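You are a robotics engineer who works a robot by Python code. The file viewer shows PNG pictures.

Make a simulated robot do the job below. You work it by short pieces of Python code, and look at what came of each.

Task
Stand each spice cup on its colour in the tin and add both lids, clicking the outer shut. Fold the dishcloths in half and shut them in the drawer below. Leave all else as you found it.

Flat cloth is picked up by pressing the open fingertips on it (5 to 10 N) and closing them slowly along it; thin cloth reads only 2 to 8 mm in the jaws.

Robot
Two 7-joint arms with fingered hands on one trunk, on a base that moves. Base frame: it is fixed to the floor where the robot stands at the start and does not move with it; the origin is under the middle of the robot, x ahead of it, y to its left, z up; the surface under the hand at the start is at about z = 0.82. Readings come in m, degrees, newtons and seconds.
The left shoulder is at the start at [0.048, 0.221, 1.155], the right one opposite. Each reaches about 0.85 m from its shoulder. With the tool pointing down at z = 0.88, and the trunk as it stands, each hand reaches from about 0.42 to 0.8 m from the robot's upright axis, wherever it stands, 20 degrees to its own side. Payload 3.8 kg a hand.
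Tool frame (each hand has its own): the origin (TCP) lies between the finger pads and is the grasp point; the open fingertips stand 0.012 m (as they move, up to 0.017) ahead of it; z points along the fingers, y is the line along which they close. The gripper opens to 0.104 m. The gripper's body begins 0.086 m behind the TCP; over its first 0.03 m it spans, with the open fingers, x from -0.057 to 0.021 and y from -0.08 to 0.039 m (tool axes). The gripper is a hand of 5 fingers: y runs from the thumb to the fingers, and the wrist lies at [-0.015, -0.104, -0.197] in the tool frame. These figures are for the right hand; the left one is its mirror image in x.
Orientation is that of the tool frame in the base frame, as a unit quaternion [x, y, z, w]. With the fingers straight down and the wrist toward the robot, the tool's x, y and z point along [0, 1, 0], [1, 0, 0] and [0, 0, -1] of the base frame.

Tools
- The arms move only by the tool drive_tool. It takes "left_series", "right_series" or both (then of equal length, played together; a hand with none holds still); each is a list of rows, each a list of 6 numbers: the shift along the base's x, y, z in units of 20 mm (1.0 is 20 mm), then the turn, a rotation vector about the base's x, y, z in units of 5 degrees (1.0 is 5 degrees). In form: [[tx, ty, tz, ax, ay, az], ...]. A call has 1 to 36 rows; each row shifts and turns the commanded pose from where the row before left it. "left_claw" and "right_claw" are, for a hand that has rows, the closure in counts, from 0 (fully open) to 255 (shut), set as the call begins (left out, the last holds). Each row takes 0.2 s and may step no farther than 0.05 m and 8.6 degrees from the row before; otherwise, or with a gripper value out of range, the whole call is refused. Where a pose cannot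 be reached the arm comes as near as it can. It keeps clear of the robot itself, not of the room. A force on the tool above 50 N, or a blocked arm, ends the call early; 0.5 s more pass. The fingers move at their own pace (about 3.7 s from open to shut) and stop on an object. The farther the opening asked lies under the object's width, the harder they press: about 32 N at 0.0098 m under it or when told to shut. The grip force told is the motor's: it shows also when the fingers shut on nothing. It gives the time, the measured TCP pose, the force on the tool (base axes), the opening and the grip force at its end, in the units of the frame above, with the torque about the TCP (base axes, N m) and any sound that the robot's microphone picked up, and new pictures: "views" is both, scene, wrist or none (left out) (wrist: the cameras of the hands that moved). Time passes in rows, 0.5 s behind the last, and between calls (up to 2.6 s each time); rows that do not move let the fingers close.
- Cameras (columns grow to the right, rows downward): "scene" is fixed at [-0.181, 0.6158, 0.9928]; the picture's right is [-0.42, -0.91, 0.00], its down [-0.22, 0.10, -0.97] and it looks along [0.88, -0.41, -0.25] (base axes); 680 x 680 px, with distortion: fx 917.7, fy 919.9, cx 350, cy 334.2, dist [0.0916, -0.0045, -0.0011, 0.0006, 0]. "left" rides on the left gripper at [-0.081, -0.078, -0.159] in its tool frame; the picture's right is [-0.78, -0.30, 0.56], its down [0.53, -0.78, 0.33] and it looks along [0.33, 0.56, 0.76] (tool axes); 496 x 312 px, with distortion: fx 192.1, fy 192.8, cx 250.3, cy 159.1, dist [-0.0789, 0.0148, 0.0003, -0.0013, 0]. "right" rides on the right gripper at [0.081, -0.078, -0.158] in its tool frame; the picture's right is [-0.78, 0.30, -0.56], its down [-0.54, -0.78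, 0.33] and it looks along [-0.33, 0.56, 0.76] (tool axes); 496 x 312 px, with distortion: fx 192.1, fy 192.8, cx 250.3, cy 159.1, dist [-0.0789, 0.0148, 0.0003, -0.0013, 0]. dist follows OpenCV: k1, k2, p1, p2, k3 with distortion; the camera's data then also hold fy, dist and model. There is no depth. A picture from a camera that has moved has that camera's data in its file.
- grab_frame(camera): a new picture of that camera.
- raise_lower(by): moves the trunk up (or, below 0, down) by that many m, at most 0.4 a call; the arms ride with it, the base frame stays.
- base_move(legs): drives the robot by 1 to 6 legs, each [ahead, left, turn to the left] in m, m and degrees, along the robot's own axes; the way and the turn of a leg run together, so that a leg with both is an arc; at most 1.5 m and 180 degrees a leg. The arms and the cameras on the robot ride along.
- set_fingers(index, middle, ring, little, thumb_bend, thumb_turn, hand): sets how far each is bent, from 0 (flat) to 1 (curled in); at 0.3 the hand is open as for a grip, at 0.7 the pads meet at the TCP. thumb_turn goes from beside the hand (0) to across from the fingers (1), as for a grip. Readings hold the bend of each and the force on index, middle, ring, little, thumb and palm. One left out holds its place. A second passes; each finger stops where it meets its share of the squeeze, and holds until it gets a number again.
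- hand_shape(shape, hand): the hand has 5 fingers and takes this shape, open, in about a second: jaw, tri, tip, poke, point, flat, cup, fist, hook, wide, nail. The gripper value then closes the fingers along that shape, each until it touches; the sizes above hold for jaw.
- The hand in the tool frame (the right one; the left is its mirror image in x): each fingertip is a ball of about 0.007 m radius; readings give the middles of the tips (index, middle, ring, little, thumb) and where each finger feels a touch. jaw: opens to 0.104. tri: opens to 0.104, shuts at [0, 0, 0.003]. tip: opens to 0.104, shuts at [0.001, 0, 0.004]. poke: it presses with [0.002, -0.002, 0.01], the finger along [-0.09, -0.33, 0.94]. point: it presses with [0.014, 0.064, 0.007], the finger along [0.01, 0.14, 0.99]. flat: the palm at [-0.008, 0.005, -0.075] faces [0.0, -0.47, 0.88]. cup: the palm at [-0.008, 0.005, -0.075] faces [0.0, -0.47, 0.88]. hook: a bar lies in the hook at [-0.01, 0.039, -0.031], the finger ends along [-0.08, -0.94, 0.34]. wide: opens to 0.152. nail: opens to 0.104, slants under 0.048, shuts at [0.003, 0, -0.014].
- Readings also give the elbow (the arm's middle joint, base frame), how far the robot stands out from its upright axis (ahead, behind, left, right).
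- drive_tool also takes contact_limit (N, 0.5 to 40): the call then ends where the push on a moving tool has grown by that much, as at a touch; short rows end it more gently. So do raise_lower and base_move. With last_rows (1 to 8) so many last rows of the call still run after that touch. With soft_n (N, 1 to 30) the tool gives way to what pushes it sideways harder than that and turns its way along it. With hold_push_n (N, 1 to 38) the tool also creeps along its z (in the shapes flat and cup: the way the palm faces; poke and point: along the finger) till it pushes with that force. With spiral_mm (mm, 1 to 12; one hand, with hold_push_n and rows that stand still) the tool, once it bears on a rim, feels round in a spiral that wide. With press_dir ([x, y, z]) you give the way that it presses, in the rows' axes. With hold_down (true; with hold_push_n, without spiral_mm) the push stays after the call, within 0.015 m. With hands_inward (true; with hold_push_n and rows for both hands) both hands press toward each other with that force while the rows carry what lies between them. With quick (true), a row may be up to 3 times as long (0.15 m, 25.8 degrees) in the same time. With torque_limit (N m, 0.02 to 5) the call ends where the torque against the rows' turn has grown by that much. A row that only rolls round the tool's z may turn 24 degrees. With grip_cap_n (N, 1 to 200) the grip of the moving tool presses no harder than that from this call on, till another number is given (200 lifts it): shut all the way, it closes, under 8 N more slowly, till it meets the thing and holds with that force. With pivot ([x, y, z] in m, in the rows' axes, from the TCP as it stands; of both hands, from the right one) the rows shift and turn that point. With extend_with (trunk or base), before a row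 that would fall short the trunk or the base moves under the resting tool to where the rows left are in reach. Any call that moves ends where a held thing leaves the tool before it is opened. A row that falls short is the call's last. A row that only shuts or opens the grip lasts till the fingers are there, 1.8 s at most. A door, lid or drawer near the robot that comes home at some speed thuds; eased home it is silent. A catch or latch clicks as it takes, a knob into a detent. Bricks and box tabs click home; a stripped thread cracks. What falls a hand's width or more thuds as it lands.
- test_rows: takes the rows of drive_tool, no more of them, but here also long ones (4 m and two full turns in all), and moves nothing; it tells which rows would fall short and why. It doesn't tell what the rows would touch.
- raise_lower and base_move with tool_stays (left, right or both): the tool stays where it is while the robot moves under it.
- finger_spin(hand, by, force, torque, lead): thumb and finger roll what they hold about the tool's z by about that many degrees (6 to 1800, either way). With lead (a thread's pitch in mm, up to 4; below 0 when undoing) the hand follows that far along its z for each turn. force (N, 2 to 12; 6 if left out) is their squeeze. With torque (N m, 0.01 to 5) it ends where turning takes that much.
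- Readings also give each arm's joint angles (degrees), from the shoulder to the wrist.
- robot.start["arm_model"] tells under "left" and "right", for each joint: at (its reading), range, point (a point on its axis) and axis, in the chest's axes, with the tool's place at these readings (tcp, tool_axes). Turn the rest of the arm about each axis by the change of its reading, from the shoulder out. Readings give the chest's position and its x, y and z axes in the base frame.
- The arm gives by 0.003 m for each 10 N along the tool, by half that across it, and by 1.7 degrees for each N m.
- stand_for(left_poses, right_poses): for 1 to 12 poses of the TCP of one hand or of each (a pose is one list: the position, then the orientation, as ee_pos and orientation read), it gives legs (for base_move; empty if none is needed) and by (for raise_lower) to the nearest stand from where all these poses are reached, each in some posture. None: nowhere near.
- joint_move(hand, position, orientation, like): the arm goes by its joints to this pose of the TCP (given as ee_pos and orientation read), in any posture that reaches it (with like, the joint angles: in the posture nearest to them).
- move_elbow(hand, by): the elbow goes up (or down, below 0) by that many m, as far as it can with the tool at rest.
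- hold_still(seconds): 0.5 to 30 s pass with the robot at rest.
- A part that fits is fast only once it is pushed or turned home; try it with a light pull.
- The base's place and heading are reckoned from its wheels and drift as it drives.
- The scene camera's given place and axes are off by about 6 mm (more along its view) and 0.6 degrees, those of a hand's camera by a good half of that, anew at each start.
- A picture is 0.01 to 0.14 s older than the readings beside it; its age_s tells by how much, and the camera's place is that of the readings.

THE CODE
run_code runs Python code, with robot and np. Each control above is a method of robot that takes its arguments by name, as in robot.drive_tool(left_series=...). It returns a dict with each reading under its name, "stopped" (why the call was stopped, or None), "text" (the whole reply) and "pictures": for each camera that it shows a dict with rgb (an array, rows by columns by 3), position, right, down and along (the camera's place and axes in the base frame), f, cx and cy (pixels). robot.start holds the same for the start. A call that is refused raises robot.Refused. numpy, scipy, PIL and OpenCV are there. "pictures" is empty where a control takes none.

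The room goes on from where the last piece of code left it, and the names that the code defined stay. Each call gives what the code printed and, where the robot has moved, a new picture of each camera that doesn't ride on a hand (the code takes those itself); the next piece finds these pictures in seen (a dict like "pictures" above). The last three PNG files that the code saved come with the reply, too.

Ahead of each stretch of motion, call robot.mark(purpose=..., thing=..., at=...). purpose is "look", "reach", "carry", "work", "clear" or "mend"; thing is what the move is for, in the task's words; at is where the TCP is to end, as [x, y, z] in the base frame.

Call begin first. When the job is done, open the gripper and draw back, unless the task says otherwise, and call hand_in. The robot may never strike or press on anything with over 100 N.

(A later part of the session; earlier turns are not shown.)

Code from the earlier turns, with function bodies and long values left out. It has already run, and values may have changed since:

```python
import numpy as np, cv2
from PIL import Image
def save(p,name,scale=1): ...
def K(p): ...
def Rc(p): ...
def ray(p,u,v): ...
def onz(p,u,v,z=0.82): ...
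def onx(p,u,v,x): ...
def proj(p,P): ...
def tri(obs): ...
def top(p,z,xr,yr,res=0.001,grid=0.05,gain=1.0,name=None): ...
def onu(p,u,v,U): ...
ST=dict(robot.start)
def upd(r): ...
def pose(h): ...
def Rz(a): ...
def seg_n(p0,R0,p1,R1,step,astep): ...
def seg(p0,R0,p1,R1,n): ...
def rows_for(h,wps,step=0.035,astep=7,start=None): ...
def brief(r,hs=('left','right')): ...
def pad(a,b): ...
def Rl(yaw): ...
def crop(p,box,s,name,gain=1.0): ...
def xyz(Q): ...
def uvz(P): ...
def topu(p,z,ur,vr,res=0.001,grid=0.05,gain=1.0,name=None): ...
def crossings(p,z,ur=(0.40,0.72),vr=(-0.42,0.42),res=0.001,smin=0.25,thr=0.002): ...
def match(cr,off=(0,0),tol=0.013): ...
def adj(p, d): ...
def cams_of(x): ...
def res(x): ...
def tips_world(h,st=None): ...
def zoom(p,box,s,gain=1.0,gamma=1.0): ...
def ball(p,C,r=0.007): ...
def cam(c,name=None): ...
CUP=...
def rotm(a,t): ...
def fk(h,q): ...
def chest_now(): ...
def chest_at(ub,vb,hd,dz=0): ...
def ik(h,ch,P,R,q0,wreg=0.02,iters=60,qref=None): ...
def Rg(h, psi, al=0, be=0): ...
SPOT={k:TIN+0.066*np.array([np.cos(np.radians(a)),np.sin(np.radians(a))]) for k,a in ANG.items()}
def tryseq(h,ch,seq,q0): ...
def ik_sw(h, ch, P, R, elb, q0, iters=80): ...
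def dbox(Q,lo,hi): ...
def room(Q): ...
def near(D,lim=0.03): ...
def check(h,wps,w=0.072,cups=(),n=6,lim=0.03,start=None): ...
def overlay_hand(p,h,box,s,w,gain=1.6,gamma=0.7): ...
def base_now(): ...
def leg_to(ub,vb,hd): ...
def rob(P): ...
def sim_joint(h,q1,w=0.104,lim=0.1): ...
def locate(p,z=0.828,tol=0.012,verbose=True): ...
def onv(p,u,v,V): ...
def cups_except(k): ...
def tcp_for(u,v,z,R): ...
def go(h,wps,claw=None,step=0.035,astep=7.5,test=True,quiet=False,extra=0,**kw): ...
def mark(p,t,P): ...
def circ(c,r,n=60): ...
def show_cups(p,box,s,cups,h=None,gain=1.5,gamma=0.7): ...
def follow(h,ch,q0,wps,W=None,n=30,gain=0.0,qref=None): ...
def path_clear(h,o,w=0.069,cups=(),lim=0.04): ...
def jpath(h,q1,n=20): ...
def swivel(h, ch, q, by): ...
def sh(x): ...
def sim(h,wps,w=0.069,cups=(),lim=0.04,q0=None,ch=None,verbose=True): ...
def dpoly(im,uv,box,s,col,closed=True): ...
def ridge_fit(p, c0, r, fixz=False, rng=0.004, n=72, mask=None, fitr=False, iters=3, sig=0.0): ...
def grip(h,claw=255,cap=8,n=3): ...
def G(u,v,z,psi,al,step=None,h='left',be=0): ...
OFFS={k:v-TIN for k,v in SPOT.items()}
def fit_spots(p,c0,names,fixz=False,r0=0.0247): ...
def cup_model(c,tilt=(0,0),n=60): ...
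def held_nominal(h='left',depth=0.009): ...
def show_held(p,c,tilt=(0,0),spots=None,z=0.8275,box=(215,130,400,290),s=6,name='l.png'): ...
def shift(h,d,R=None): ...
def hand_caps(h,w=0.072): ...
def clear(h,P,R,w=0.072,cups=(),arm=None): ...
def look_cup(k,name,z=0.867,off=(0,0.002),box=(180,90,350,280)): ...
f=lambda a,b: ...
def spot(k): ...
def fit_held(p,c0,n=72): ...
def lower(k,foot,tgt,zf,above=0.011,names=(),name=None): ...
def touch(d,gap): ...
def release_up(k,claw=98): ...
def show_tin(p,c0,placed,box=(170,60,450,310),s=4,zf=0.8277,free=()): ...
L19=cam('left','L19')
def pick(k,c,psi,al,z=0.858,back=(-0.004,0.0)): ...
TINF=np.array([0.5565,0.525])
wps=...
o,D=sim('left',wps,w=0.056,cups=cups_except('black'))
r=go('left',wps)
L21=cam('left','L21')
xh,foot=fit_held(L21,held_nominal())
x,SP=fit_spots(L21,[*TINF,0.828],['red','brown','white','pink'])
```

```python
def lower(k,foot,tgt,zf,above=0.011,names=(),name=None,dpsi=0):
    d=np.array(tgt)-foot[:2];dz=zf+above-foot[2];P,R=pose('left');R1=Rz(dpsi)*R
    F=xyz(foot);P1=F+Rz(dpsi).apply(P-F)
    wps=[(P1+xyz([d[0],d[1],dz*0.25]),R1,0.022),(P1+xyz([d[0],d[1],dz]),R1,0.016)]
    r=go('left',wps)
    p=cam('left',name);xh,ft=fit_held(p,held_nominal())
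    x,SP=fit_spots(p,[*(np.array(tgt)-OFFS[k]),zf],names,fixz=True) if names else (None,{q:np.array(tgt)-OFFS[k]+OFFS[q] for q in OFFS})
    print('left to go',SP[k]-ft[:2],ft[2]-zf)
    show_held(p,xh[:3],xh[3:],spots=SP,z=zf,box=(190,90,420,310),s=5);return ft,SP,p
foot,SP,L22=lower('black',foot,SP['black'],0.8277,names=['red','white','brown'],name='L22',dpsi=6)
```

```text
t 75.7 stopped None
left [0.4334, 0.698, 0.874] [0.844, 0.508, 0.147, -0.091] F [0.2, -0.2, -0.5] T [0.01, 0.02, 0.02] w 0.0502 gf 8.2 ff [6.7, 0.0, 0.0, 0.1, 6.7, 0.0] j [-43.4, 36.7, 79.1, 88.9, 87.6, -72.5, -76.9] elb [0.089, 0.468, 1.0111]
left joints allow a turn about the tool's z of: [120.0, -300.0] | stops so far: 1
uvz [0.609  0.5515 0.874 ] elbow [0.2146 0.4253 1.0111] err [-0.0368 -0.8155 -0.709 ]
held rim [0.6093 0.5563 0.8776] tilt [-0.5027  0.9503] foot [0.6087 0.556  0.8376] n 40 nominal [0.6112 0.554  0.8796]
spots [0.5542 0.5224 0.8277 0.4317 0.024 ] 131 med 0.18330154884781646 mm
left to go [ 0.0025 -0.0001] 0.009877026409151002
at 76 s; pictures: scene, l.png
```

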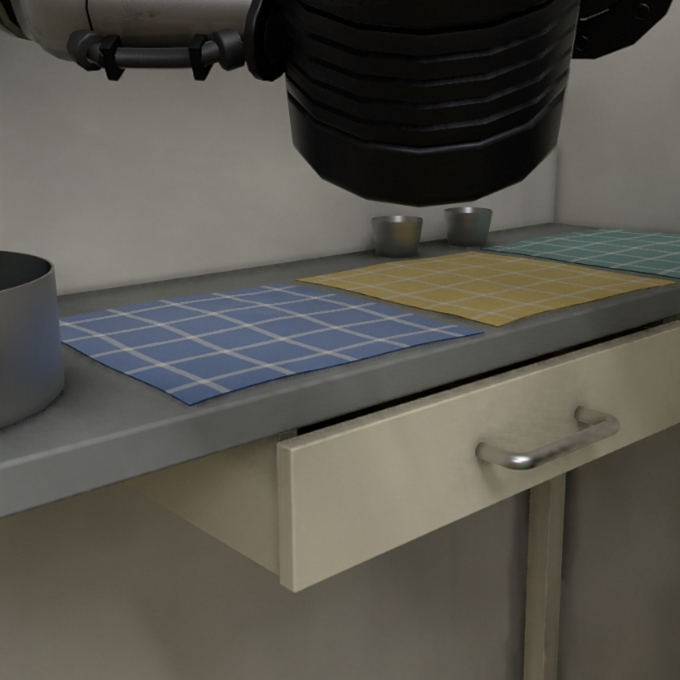

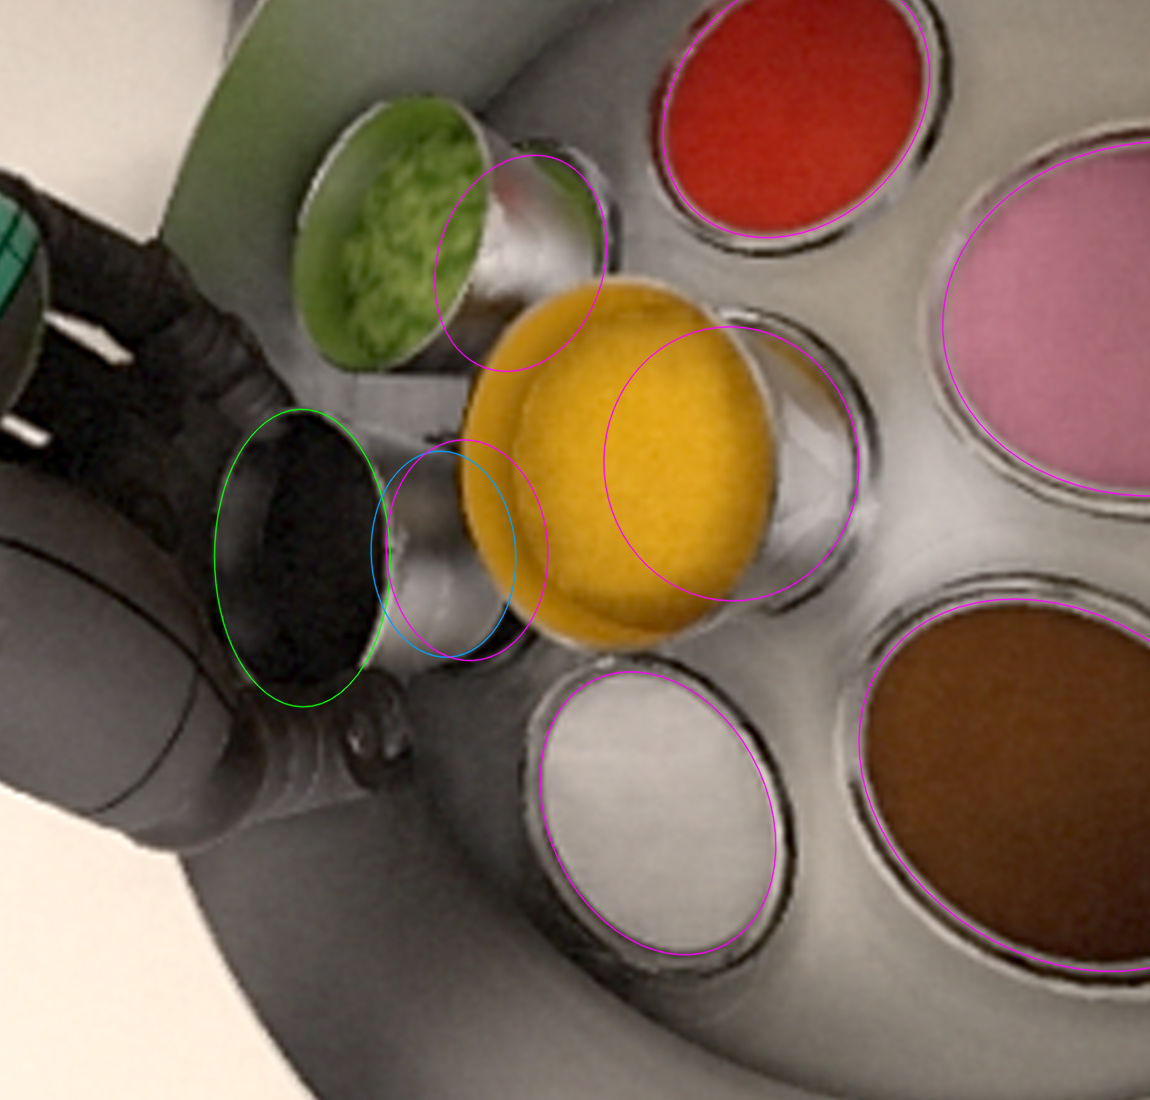

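```python
r=touch((0.0008,-0.0009),0.0105)
if abs(r['left_ee_pos'][2]-0.8635)<0.0022:
    release_up('black')
    L23=cam('left','L23');show_tin(L23,(0.5543,0.523),['yellow','green','black'],free=['red','pink','white','brown'])
    wps=[G(0.54,0.44,0.945,-52,20),G(0.52,0.32,0.93,-60,20),G(0.58,0.17,0.895,-75,20),G(0.66,-0.02,0.888,-92,20),G(0.707,-0.052,0.884,-95,20,0.025)]
    o,D=sim('left',wps,cups=list(CUP.items()))
```

```text
t 77.6 stopped stopped in row 7 (left hand): the force on the tool changed by as much as was asked; the commanded pose now lies on the row's line, as far along as the tool got
left [0.435, 0.6973, 0.8638] [0.844, 0.508, 0.147, -0.091] F [0.2, -0.2, -0.5] T [0.01, 0.02, 0.01] w 0.0498 gf 8.2 ff [7.1, 0.0, 0.0, 0.1, 6.9, 0.0] j [-42.6, 36.4, 77.7, 88.4, 87.1, -71.6, -77.7] elb [0.09, 0.4669, 1.0082]
left joints allow a turn about the tool's z of: [130.0, -300.0] | stops so far: 1 | stopped in row 7 (left hand): the force on the tool changed by as much as was asked; the commanded pose now lies on the row's line, as far along as the tool got
uvz [0.6104 0.5504 0.8638] elbow [0.2152 0.424  1.0082] err [ 0.5829 -0.0554  5.3   ]
went down 0.010199999999999987 of 0.0105 [[0.0012, 0.0284, 0.0057], None, None, None, [0.0038, -0.0271, 0.0039]]
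w 0.067 [0.0, 0.1, 0.1, 0.0, 0.0, 0.0] [0.3, -0.2, -0.1]
t 80.6 stopped None
left [0.4301, 0.689, 0.9393] [0.844, 0.508, 0.147, -0.091] F [0.3, -0.1, -0.4] T [0.0, 0.01, 0.01] w 0.0671 gf 0.0 ff [0.0, 0.1, 0.0, 0.1, 0.1, 0.0] j [-46.1, 38.4, 87.3, 93.8, 88.6, -79.2, -70.7] elb [0.0859, 0.4759, 1.0269]
left joints allow a turn about the tool's z of: [110.0, -300.0] | stops so far: 1
uvz [0.6034 0.5438 0.9393] elbow [0.2137 0.4338 1.0269] err [-0.5549  0.1557  0.4   ]
spots [0.5544 0.523  0.8277 0.5033 0.024 ] 172 med 0.23026161957452607 mm
yellow off [-1.9  1.4] 51 0.2
green off [-0.5  2.2] 58 0.29
black off [1.3 0.2] 69 0.1
  wp 0 [-47.  23.  89. 120.  92. -83. -66.] elb [0.15 0.4  1.  ] err 0.0001
  wp 1 [-47.  15.  81. 141.  89. -80. -60.] elb [0.12 0.37 0.99] err 0.0001
  wp 2 [-40.  38.  52. 141.  73. -70. -47.] elb [0.23 0.42 0.99] err 0.0001
  wp 3 [ 25.  67. -20. 119.  72. -58. -34.] elb [0.45 0.37 1.04] err 0.0001
  wp 4 [ 38.  55. -27. 105.  71. -64. -44.] elb [0.47 0.32 1.01] err 0.0001
   {'wall': (0.0361, 'little', 49), 'shelf': (0.0315, 'wrist', 31), 'tin': (0.0332, 'thumb', 13), 'white': (0.014, 'index', 49)}
at 81 s; pictures: scene, c.png
```

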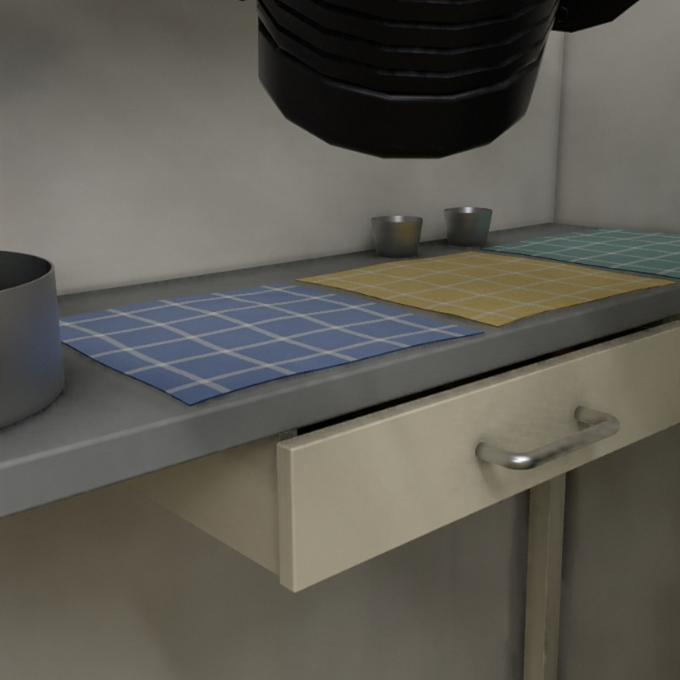

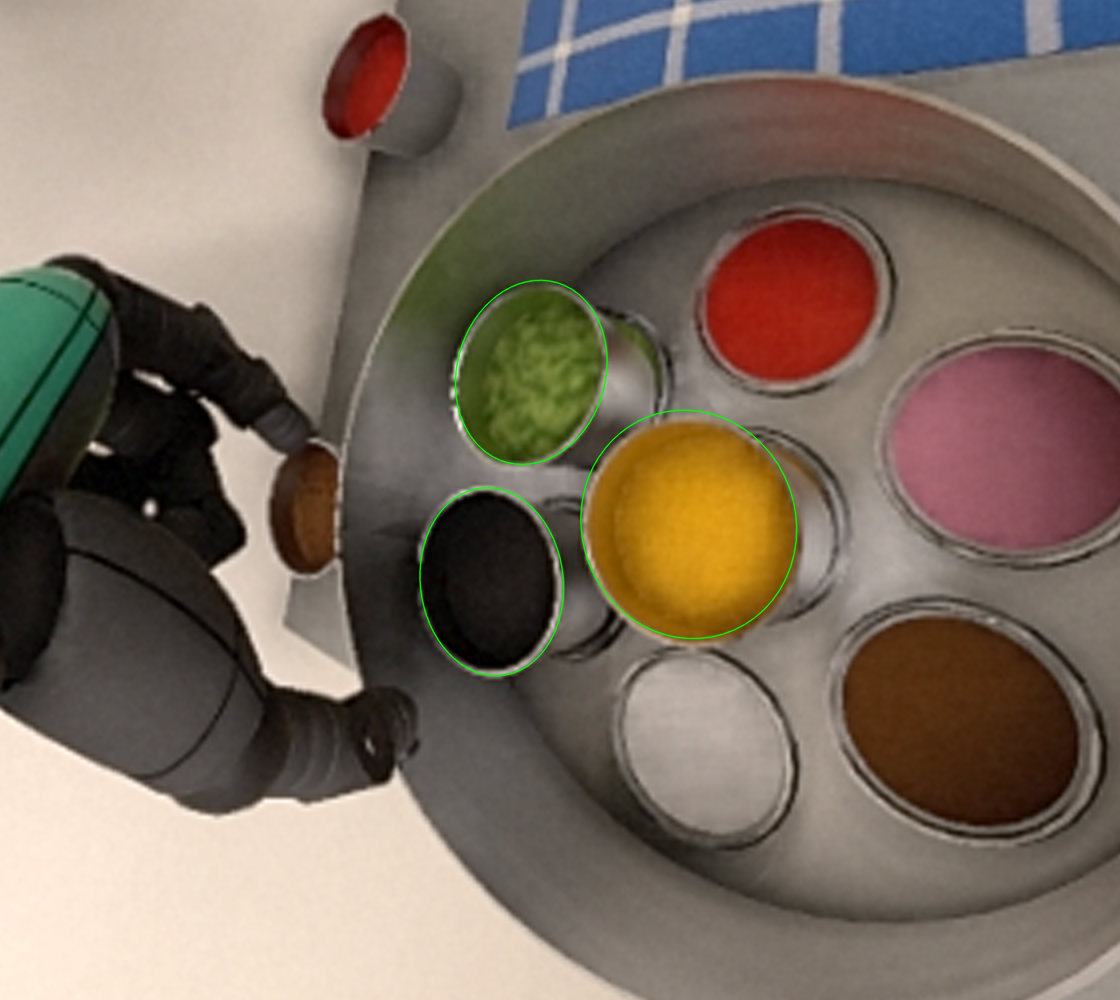

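```python
print('max j2',max(x[0][1] for x in o))
def tincups(ks):return [(k,(*SPOT[k],0.869)) for k in ks]
print('pink pick')
for psi,al in((-100,14),(-105,12),(-100,10),(-105,10),(-110,12),(-100,8)):print(psi,al,near(clear('left',*G(*CUP['pink'],0.86,psi,al),0.069),0.03))
print('pink place')
for psi,al in((-60,10),(-66,10),(-72,10),(-66,5),(-72,5),(-76,5),(-72,0),(104,18),(110,14)):print(psi,al,near(clear('left',*G(*SPOT['pink'],0.862,psi,al),0.063,tincups(['red','yellow'])),0.02))
print('red pick B')
for psi,al,be in((50,-15,5),(60,-15,0),(60,-20,0),(70,-15,0),(70,-20,0),(80,-20,0),(65,-12,0)):print(psi,al,near(clear('left',*G(*CUP['red'],0.86,psi,al,be=be),0.067),0.03))
print('red place B')
for psi,al in((0,-18),(-10,-18),(-16,-18),(-22,-18)):print(psi,al,near(clear('left',*G(*SPOT['red'],0.862,psi,al),0.063,tincups(['green','yellow'])),0.02))
print('brown pick')
for psi,al in((-90,5),(-90,8),(-70,10),(-50,10),(-30,10),(-10,10),(20,0),(40,0),(45,-4)):print(psi,al,near(clear('left',*G(*CUP['brown'],0.86,psi,al),0.067),0.03))
print('brown place')
for psi,al,out in((60,10,0),(60,5,0),(60,0,0),(60,5,0.003),(60,10,0.003),(-120,0,0),(-120,5,0)):
    c=SPOT['brown']+OFFS['brown']/0.066*out;print(psi,al,out,near(clear('left',*G(*c,0.862,psi,al),0.063,tincups(['white','pink','yellow'])),0.02))
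```

```text
max j2 78.81447889673899
pink pick
-100 14 {'wall': (0.0129, 'little'), 'counter': (0.026, 'thumb')}
-105 12 {'wall': (-0.0027, 'wrist'), 'counter': (0.026, 'thumb')}
-100 10 {'wall': (-0.0002, 'wrist'), 'counter': (0.026, 'thumb')}
-105 10 {'wall': (-0.0095, 'wrist'), 'bracket': (0.0277, 'wrist'), 'counter': (0.026, 'thumb')}
-110 12 {'wall': (-0.0121, 'wrist'), 'bracket': (0.0286, 'wrist'), 'counter': (0.026, 'thumb')}
-100 8 {'wall': (-0.0071, 'wrist'), 'bracket': (0.0272, 'wrist'), 'counter': (0.026, 'thumb')}
pink place
-60 10 {'tin': (-0.0001, 'index'), 'red': (0.0033, 'index')}
-66 10 {'tin': (-0.003, 'index'), 'red': (0.0073, 'index')}
-72 10 {'tin': (-0.0056, 'index'), 'red': (0.0112, 'index')}
-66 5 {'tin': (-0.0, 'index'), 'red': (0.0069, 'index')}
-72 5 {'tin': (-0.0032, 'index'), 'red': (0.0111, 'index')}
-76 5 {'tin': (-0.0053, 'index'), 'red': (0.0138, 'index')}
-72 0 {'tin': (-0.0008, 'index'), 'red': (0.0106, 'index')}
104 18 {'tin': (0.0089, 'thumb'), 'red': (0.0078, 'thumb')}
110 14 {'tin': (0.0115, 'thumb'), 'red': (0.0049, 'thumb')}
red pick B
50 -15 {'wall': (0.0046, 'index'), 'counter': (0.0226, 'thumb')}
60 -15 {'wall': (0.0098, 'index'), 'counter': (0.026, 'thumb')}
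60 -20 {'wall': (0.0111, 'index'), 'counter': (0.026, 'thumb')}
70 -15 {'wall': (0.0083, 'camera'), 'counter': (0.026, 'thumb')}
70 -20 {'wall': (0.019, 'index'), 'counter': (0.026, 'thumb')}
80 -20 {'wall': (0.0088, 'camera'), 'counter': (0.026, 'thumb')}
65 -12 {'wall': (0.0074, 'camera'), 'counter': (0.026, 'thumb')}
red place B
0 -18 {'tin': (0.0155, 'index'), 'green': (-0.0, 'index')}
-10 -18 {'tin': (0.0089, 'index'), 'green': (0.0065, 'index')}
-16 -18 {'tin': (0.0052, 'index'), 'green': (0.0108, 'index')}
-22 -18 {'tin': (0.0016, 'index'), 'green': (0.0153, 'index')}
brown pick
-90 5 {'wall': (0.0082, 'palm'), 'counter': (0.026, 'thumb')}
-90 8 {'wall': (0.0135, 'little'), 'counter': (0.026, 'thumb')}
-70 10 {'wall': (0.0116, 'little'), 'counter': (0.026, 'thumb')}
-50 10 {'wall': (0.0109, 'little'), 'counter': (0.026, 'thumb'), 'tin': (0.0242, 'thumb')}
-30 10 {'wall': (0.011, 'index'), 'counter': (0.026, 'thumb'), 'tin': (0.0111, 'thumb')}
-10 10 {'wall': (0.0017, 'index'), 'counter': (0.026, 'thumb'), 'tin': (0.0029, 'thumb')}
20 0 {'wall': (-0.0008, 'index'), 'counter': (0.026, 'thumb'), 'tin': (0.0026, 'thumb')}
40 0 {'wall': (0.0058, 'index'), 'counter': (0.026, 'thumb'), 'tin': (0.0088, 'thumb')}
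45 -4 {'wall': (0.0104, 'index'), 'counter': (0.026, 'thumb'), 'tin': (0.0092, 'thumb')}
brown place
60 10 0 {'tin': (0.0129, 'ring'), 'white': (-0.0018, 'index'), 'pink': (-0.0005, 'thumb')}
60 5 0 {'tin': (0.0089, 'ring'), 'white': (-0.001, 'index'), 'pink': (0.0002, 'thumb')}
60 0 0 {'tin': (0.005, 'ring'), 'white': (-0.0002, 'index'), 'pink': (0.0008, 'thumb')}
60 5 0.003 {'tin': (0.0075, 'ring'), 'white': (0.0014, 'index'), 'pink': (0.0028, 'thumb')}
60 10 0.003 {'tin': (0.0112, 'ring'), 'white': (0.0005, 'index'), 'pink': (0.0021, 'thumb')}
-120 0 0 {'tin': (0.0063, 'index'), 'white': (0.0008, 'thumb'), 'pink': (0.0021, 'index')}
-120 5 0 {'tin': (0.0031, 'index'), 'white': (0.0015, 'thumb'), 'pink': (0.0027, 'index')}
at 81 s; pictures: none, as the robot has not moved
```

```python
cands={'a':[G(0.54,0.44,0.945,-52,20),G(0.52,0.32,0.93,-60,20),G(0.58,0.17,0.895,-75,20),G(0.66,-0.02,0.888,-92,18),G(0.707,-0.052,0.884,-94,18,0.025)],
'b':[G(0.55,0.44,0.945,-52,20),G(0.54,0.33,0.925,-65,20),G(0.62,0.2,0.895,-90,20),G(0.67,0.0,0.888,-94,18),G(0.707,-0.052,0.884,-94,18,0.025)],
'c':[G(0.58,0.44,0.94,-35,20),G(0.60,0.33,0.92,-35,20),G(0.64,0.12,0.895,-45,20),G(0.67,-0.02,0.888,-75,18),G(0.707,-0.052,0.884,-94,18,0.025)]}
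for by in(0,-0.04):
    q0=swivel('left',chest_now(),ST['left_joint angles'],by)[-1][0] if by else None
    for k,w in cands.items():
        o,D=sim('left',w,cups=list(CUP.items()),q0=q0,verbose=False);print(by,k,'j2max %.0f j4max %.0f'%(max(x[0][1] for x in o),max(x[0][3] for x in o)),sh(o[-1]),D)
```

```text
0 a j2max 80 j4max 143 [ 38.  54. -27. 104.  72. -66. -43.] elb [0.47 0.31 1.01] {'wall': (0.0333, 'little', 49), 'shelf': (0.0285, 'forearm', 37), 'tin': (0.0332, 'thumb', 13), 'white': (0.0138, 'index', 49)}
0 b j2max 123 j4max 134 [-45. 123.  31. 104. 121. -21. -50.] elb [0.51 0.3  1.24] {'wall': (0.0333, 'little', 49), 'shelf': (-0.0511, 'forearm', 40), 'tin': (0.0292, 'thumb', 14), 'white': (0.0129, 'index', 47)}
0 c j2max 125 j4max 142 [-49. 121.  36. 104. 114. -24. -46.] elb [0.51 0.31 1.22] {'wall': (0.0333, 'little', 49), 'shelf': (-0.0511, 'forearm', 47), 'tin': (0.0254, 'thumb', 14), 'white': (0.0133, 'index', 47)}
-0.04 a j2max 43 j4max 143 [ 31.  38.  -9. 104.  60. -80. -50.] elb [0.45 0.26 0.95] {'wall': (0.0333, 'little', 49), 'shelf': (0.031, 'wrist', 31), 'counter': (0.0391, 'elbow', 38), 'tin': (0.0332, 'thumb', 13), 'white': (0.0138, 'index', 49)}
-0.04 b j2max 50 j4max 134 [ 32.  42. -13. 104.  63. -76. -48.] elb [0.46 0.28 0.96] {'wall': (0.0333, 'little', 49), 'shelf': (0.0188, 'wrist', 25), 'tin': (0.0292, 'thumb', 14), 'white': (0.0129, 'index', 47)}
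-0.04 c j2max 47 j4max 142 [ 32.  42. -13. 104.  63. -76. -48.] elb [0.46 0.28 0.96] {'wall': (0.0333, 'little', 49), 'shelf': (0.0196, 'wrist', 21), 'tin': (0.0254, 'thumb', 14), 'white': (0.0133, 'index', 47)}
at 81 s; pictures: none, as the robot has not moved
```

```python
def safe(o,D,m=0.006,j2=72):
    jm=max(x[0][1] for x in o);assert jm<j2,jm
    assert min([v[0] for v in D.values()]+[1])>m,D
mark('reach','white spice cup',G(*CUP['white'],0.859,-94,18)[0])
r=upd(robot.move_elbow(hand='left',by=-0.045));brief(r,('left',))
wps=[G(0.55,0.44,0.945,-52,20),G(0.53,0.33,0.925,-62,20),G(0.61,0.19,0.895,-85,20),G(0.67,0.0,0.888,-94,18),G(0.707,-0.052,0.884,-94,18,0.025)]
o,D=sim('left',wps,cups=list(CUP.items()));safe(o,D)
r=go('left',wps,claw=88,step=0.04)
L24,c,c2=look_cup('white','L24',off=(0.002,0.003))
```

```text
t 81.6 stopped None
left [0.4301, 0.6889, 0.9386] [0.844, 0.509, 0.147, -0.091] F [0.2, -0.1, 0.0] T [0.02, 0.03, 0.01] w 0.0671 gf 0.0 ff [0.1, 0.0, 0.0, 0.0, 0.0, 0.1] j [-29.4, 37.7, 87.9, 93.7, 76.2, -90.8, -72.4] elb [0.126, 0.4639, 0.9821]
stops so far: 1
  wp 0 [-30.  24.  88. 119.  81. -97. -67.] elb [0.2  0.38 0.95] err 0.0001
  wp 1 [-29.  15.  79. 137.  81. -96. -65.] elb [0.17 0.34 0.93] err 0.0001
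  wp 2 [-20.  32.  48. 130.  76. -88. -65.] elb [0.27 0.37 0.93] err 0.0000
  wp 3 [ 17.  45.   1. 115.  66. -79. -49.] elb [0.41 0.32 0.95] err 0.0001
  wp 4 [ 31.  39. -11. 104.  61. -79. -49.] elb [0.45 0.27 0.95] err 0.0001
   {'wall': (0.0334, 'little', 49), 'shelf': (0.0228, 'wrist', 26), 'tin': (0.0295, 'thumb', 14), 'white': (0.0129, 'index', 47)}
t 86.0 stopped None
left [0.692, 0.1441, 0.8883] [0.982, 0.101, 0.156, -0.018] F [0.0, 0.1, -0.1] T [-0.03, -0.01, 0.0] w 0.0706 gf 0.0 ff [0.0, 0.0, 0.1, 0.0, 0.1, 0.0] j [31.2, 38.2, -10.0, 104.0, 60.2, -79.7, -49.6] elb [0.3601, 0.38, 0.949]
left joints allow a turn about the tool's z of: [150.0, -180.0] | stops so far: 1
uvz [ 0.7049 -0.0522  0.8883] elbow [0.4509 0.266  0.949 ] err [-0.7361 -0.533   0.4958]
20 centre [ 0.5998 -0.1071  0.8282] offset [ 0.0025  0.0023 -0.0012 -0.11  ] rms px 0.18095793267625399
fixz [ 0.7284 -0.0578  0.867   0.0284] 65 0.11601041009900842
fixr [ 0.7281 -0.0576  0.8673  0.0283] 65 0.11564645204033155
at 86 s; pictures: scene, l.png
```

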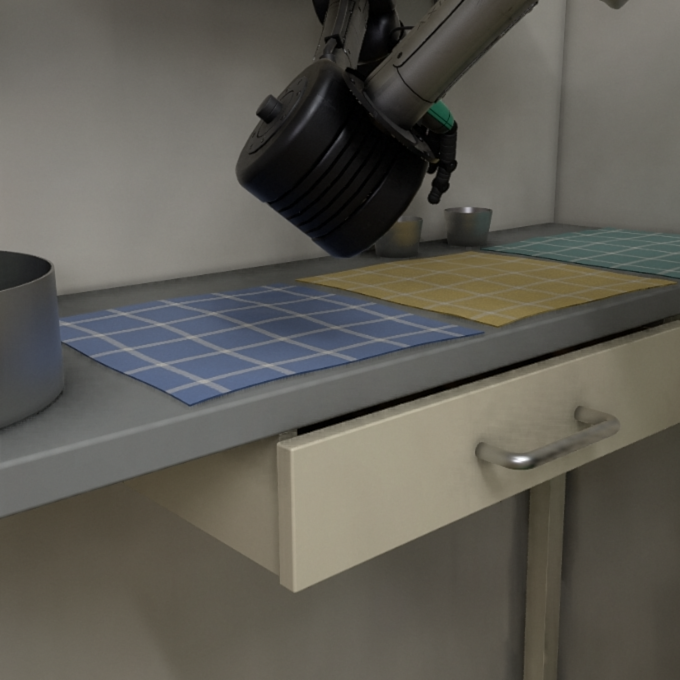

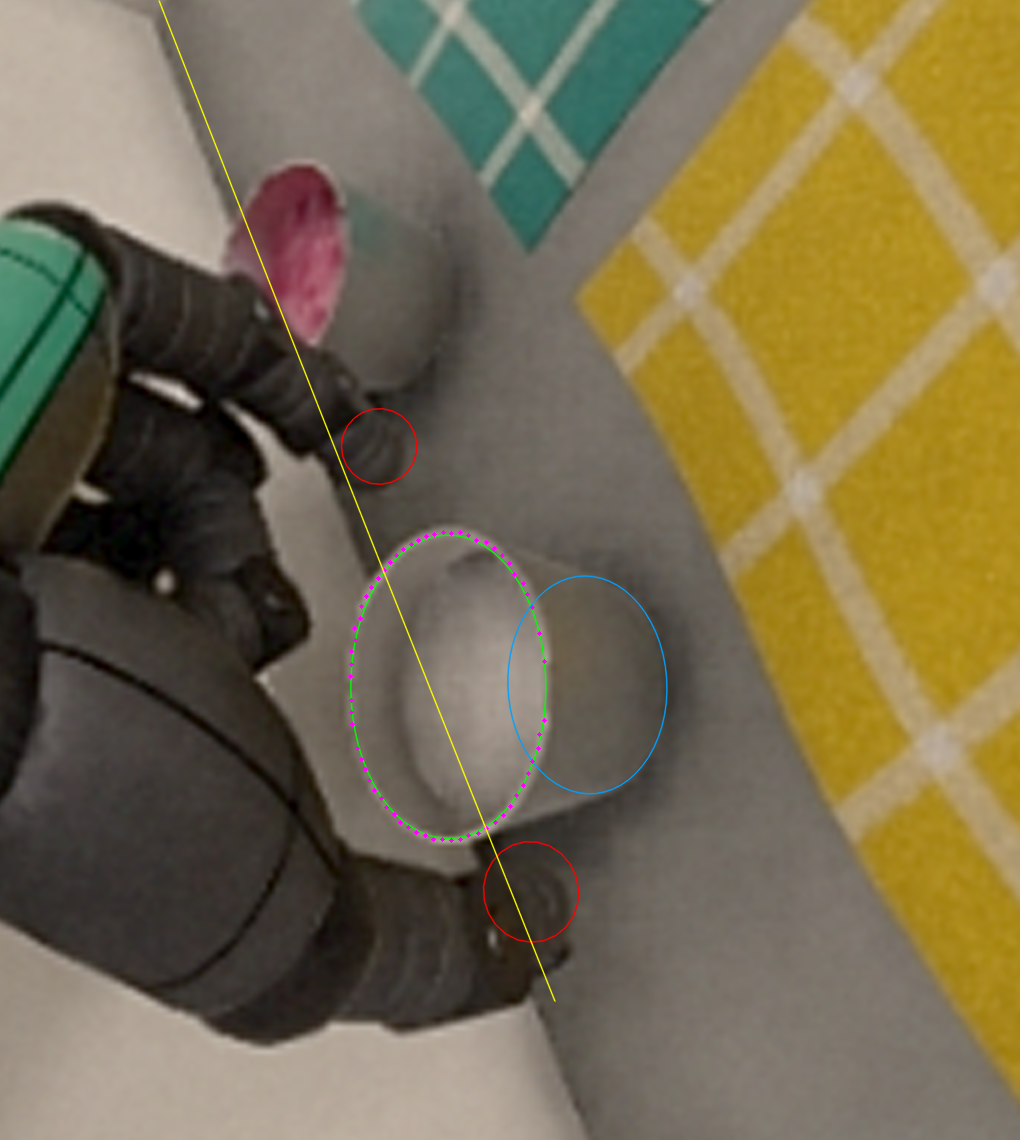

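```python
for psi in(8,14,20):print(psi,near(clear('left',*G(*SPOT['white'],0.861,psi,18),0.065,cups_except('white')),0.02))
pick('white',(0.7275,-0.0593),-94,18,z=0.8595)
TINF=np.array([0.554,0.522])
wps=[G(0.717,-0.056,0.874,-94,18,0.01),G(0.64,0.08,0.885,-80,18),G(0.57,0.29,0.91,-45,18),G(0.56,0.36,0.945,-30,18),G(0.553,0.53,0.945,5,18),G(*spot('white'),0.943,14,18,0.025)]
o,D=sim('left',wps,w=0.056,cups=cups_except('white'));safe(o,D)
mark('carry','white spice cup',G(*spot('white'),0.86,14,18)[0])
r=go('left',wps,step=0.04);print(r['left_touch'])
L25=cam('left','L25');xh,foot=fit_held(L25,held_nominal())
x,SP=fit_spots(L25,[*TINF,0.828],['red','brown','white','pink'])
show_held(L25,xh[:3],xh[3:],spots=SP,z=x[2],box=(200,90,440,310),s=5)
```

```text
8 {'tin': (0.013, 'index'), 'black': (0.0007, 'index')}
14 {'tin': (0.0096, 'index'), 'black': (0.0047, 'index')}
20 {'tin': (0.0058, 'index'), 'black': (0.009, 'index')}
  wp 0 [ 34.  37. -12.  99.  59. -78. -52.] elb [0.46 0.25 0.95] err 0.0001
  wp 1 [ 33.  36. -12.  97.  59. -76. -54.] elb [0.45 0.25 0.95] err 0.0001
   {'wall': (0.0129, 'little', 19), 'white': (0.0058, 'thumb', 13)}
t 87.8 stopped None
left [0.7144, 0.1438, 0.8623] [0.982, 0.101, 0.156, -0.012] F [0.2, 0.1, 0.1] T [-0.01, 0.01, 0.0] w 0.0706 gf 0.0 ff [0.0, 0.1, 0.0, 0.0, 0.0, 0.0] j [32.6, 36.3, -11.6, 97.1, 59.8, -76.1, -54.1] elb [0.3649, 0.37, 0.9469]
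left joints allow a turn about the tool's z of: [150.0, -210.0] | stops so far: 1
uvz [ 0.7264 -0.0587  0.8623] elbow [0.4528 0.2551 0.9469] err [-0.0541  0.5336 -1.0042]
t 89.3 stopped None
left [0.7146, 0.1435, 0.8625] [0.982, 0.101, 0.156, -0.012] F [0.1, 0.0, 0.2] T [0.0, 0.02, -0.01] w 0.051 gf 8.6 ff [6.8, 0.0, 0.0, 0.0, 6.8, 0.0] j [32.6, 36.3, -11.7, 97.1, 59.7, -76.1, -54.1] elb [0.3649, 0.369, 0.9469]
left joints allow a turn about the tool's z of: [150.0, -210.0] | stops so far: 1
{'left_fingertips': [[0.0003, 0.0331, 0.0038], [0.0097, -0.0041, -0.0555], [0.0245, -0.0082, -0.063], [0.0359, -0.0082, -0.0677], [0.0006, -0.0336, 0.0031]], 'left_touch': [[0.0001, 0.0277, 0.0046], None, None, None, [-0.0014, -0.0275, 0.0029]]}
  wp 0 [ 32.  37. -11. 101.  60. -78. -51.] elb [0.45 0.26 0.95] err 0.0001
  wp 1 [ -7.  43.  22. 129.  62. -78. -41.] elb [0.34 0.36 0.95] err 0.0001
  wp 2 [-30.  18.  66. 142.  63. -85. -39.] elb [0.18 0.35 0.93] err 0.0001
  wp 3 [-30.  20.  78. 139.  63. -91. -32.] elb [0.19 0.36 0.94] err 0.0001
  wp 4 [-29.  25.  86. 121.  46. -89. -19.] elb [0.2  0.38 0.95] err 0.0001
  wp 5 [-29.  29.  88. 111.  41. -87. -17.] elb [0.22 0.39 0.96] err 0.0001
   {'wall': (0.0139, 'little', 0), 'shelf': (0.0268, 'wrist', 24), 'counter': (0.026, 'thumb', 0), 'tin': (0.0389, 'thumb', 42), 'pink': (0.0394, 'index', 0)}
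t 94.3 stopped None
left [0.3703, 0.7164, 0.9476] [0.492, 0.857, 0.074, -0.136] F [0.1, -0.4, -0.5] T [0.05, 0.0, 0.03] w 0.0509 gf 7.9 ff [6.9, 0.0, 0.0, 0.0, 6.7, 0.1] j [-28.6, 29.7, 88.2, 110.9, 40.7, -87.8, -17.4] elb [0.1061, 0.4359, 0.9581]
left joints allow a turn about the tool's z of: [110.0, -230.0] | stops so far: 1
uvz [0.5534 0.5866 0.9476] elbow [0.2221 0.3898 0.9581] err [-0.7822 -0.4545  0.7958]
[[0.0001, 0.028, 0.0029], None, None, None, [-0.0009, -0.0287, 0.0036]]
held rim [0.5505 0.5884 0.9525] tilt [0.1438 2.5835] foot [0.5487 0.5885 0.9126] n 38 nominal [0.5529 0.5871 0.9534]
spots [0.5556 0.5189 0.8286 0.5246 0.024 ] 164 med 0.14573668658036942 mm
at 94 s; pictures: scene, l.png
```

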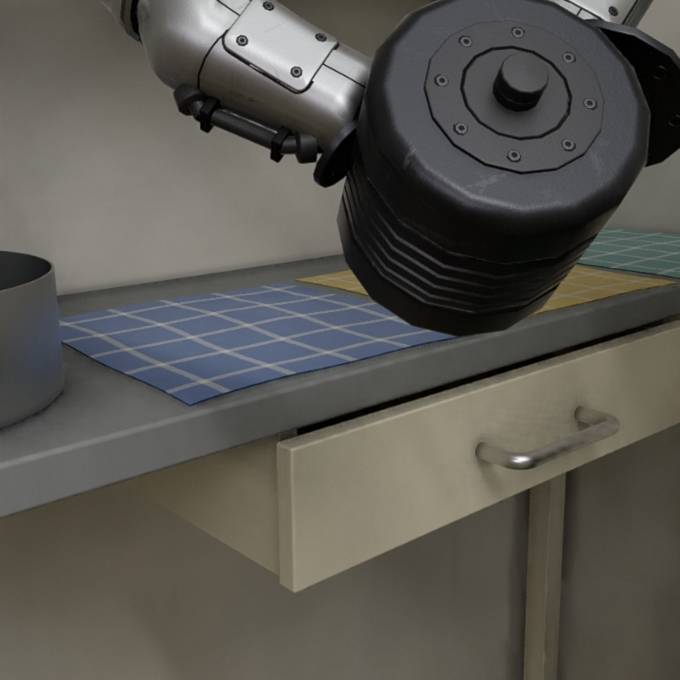

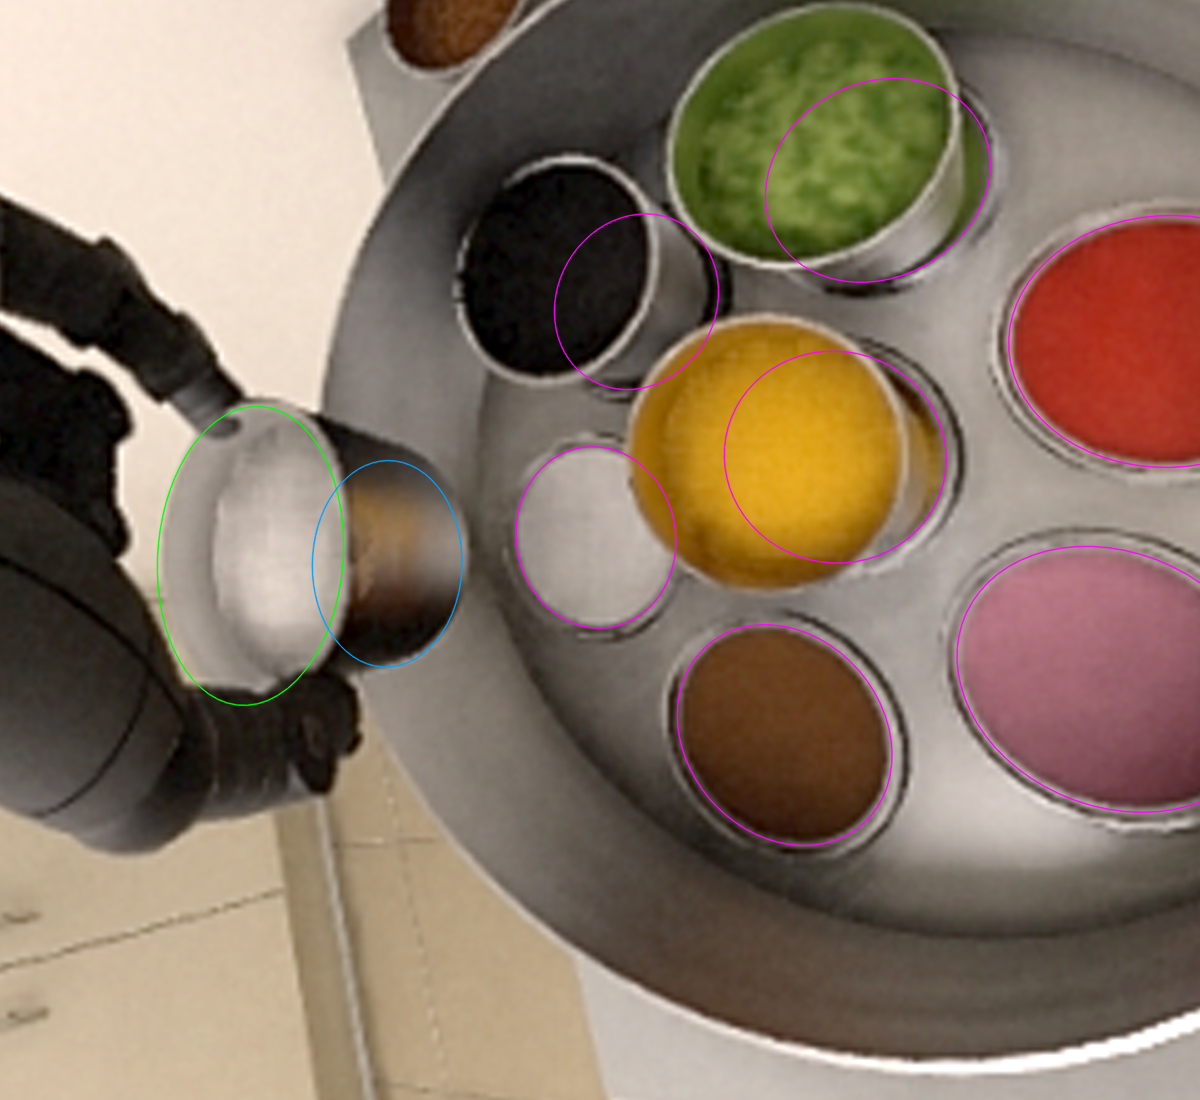

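```python
foot=np.array([0.5502,0.5876,0.9128])
foot,SP,L26=lower('white',foot,SP['white'],0.8285,names=['red','brown','pink'],name='L26',dpsi=1)
```

```text
t 95.6 stopped None
left [0.3759, 0.7157, 0.8742] [0.485, 0.86, 0.078, -0.138] F [0.2, -0.2, -0.4] T [0.03, 0.02, 0.02] w 0.0509 gf 7.9 ff [6.7, 0.0, 0.1, 0.1, 6.8, 0.0] j [-26.5, 22.8, 80.3, 109.2, 35.2, -77.4, -17.5] elb [0.099, 0.4071, 0.935]
left joints allow a turn about the tool's z of: [170.0, -230.0] | stops so far: 1
uvz [0.5586 0.5844 0.8742] elbow [0.2074 0.364  0.935 ] err [ 0.232   0.4871 -0.1   ]
held rim [0.5558 0.5851 0.879 ] tilt [-2.1357  4.6319] foot [0.5525 0.5836 0.8391] n 37 nominal [0.558  0.585  0.8795]
spots [0.555  0.5197 0.8285 2.0583 0.0252] 112 med 0.5553226052503711 mm
left to go [0.0001 0.0021] 0.010643749021148952
at 96 s; pictures: scene, l.png
```

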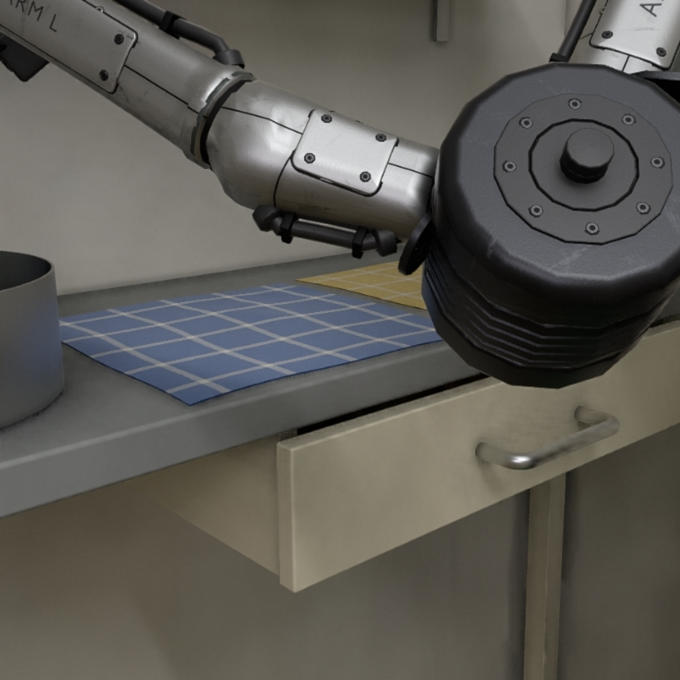

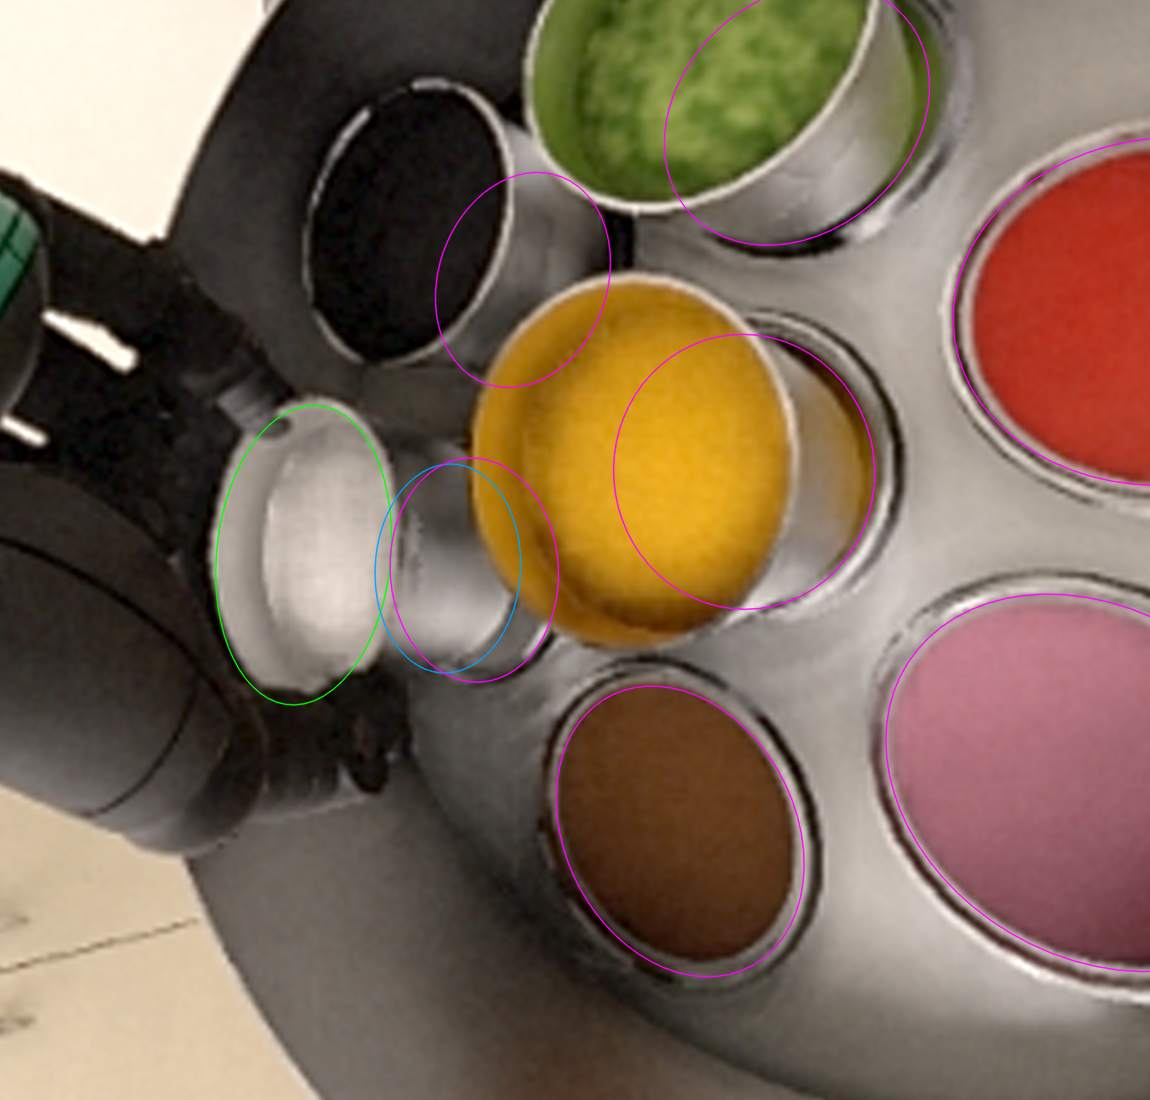

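```python
r=touch((0.0003,0.0),0.0105)
if abs(r['left_ee_pos'][2]-0.8645)<0.0025:
    release_up('white')
    L27=cam('left','L27');show_tin(L27,(0.5556,0.519),['yellow','green','black','white'],free=['red','pink','brown'],zf=0.8285)
```

```text
t 97.5 stopped stopped in row 7 (left hand): the force on the tool changed by as much as was asked; the commanded pose now lies on the row's line, as far along as the tool got
left [0.3762, 0.7156, 0.8636] [0.485, 0.86, 0.079, -0.137] F [-0.1, -0.5, 1.0] T [0.05, 0.02, 0.03] w 0.0504 gf 7.8 ff [7.3, 0.1, 0.0, 0.1, 7.7, 0.0] j [-26.2, 21.9, 79.3, 108.7, 34.6, -75.9, -17.8] elb [0.0981, 0.4021, 0.933]
left joints allow a turn about the tool's z of: [180.0, -230.0] | stops so far: 1 | stopped in row 7 (left hand): the force on the tool changed by as much as was asked; the commanded pose now lies on the row's line, as far along as the tool got
uvz [0.5589 0.5842 0.8636] elbow [0.2051 0.3595 0.933 ] err [ 0.0116 -0.1827  4.9   ]
went down 0.010599999999999943 of 0.0105 [[-0.0004, 0.0275, 0.0033], None, None, None, [-0.0016, -0.0278, 0.0028]]
w 0.0662 [0.1, 0.1, 0.0, 0.1, 0.0, 0.0] [0.2, -0.2, 0.0]
t 100.5 stopped None
left [0.3807, 0.7078, 0.9385] [0.485, 0.86, 0.075, -0.137] F [0.1, -0.4, -0.2] T [0.05, 0.01, 0.02] w 0.0663 gf 0.0 ff [0.0, 0.0, 0.0, 0.0, 0.0, 0.1] j [-27.5, 28.9, 85.3, 112.4, 38.2, -87.3, -14.9] elb [0.1091, 0.432, 0.9531]
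left joints allow a turn about the tool's z of: [120.0, -230.0] | stops so far: 1
uvz [0.561  0.5754 0.9385] elbow [0.2239 0.3852 0.9531] err [-0.1695 -0.5918  0.3   ]
spots [0.5556 0.5189 0.8285 0.6241 0.024 ] 133 med 0.1067299344500415 mm
yellow off [-2.   1.6] 60 0.2
green off [-0.3  1.8] 72 0.39
black off [1.3 0.5] 68 0.11
white off [ 1.5 -2.5] 54 0.32
at 101 s; pictures: scene, c.png
```

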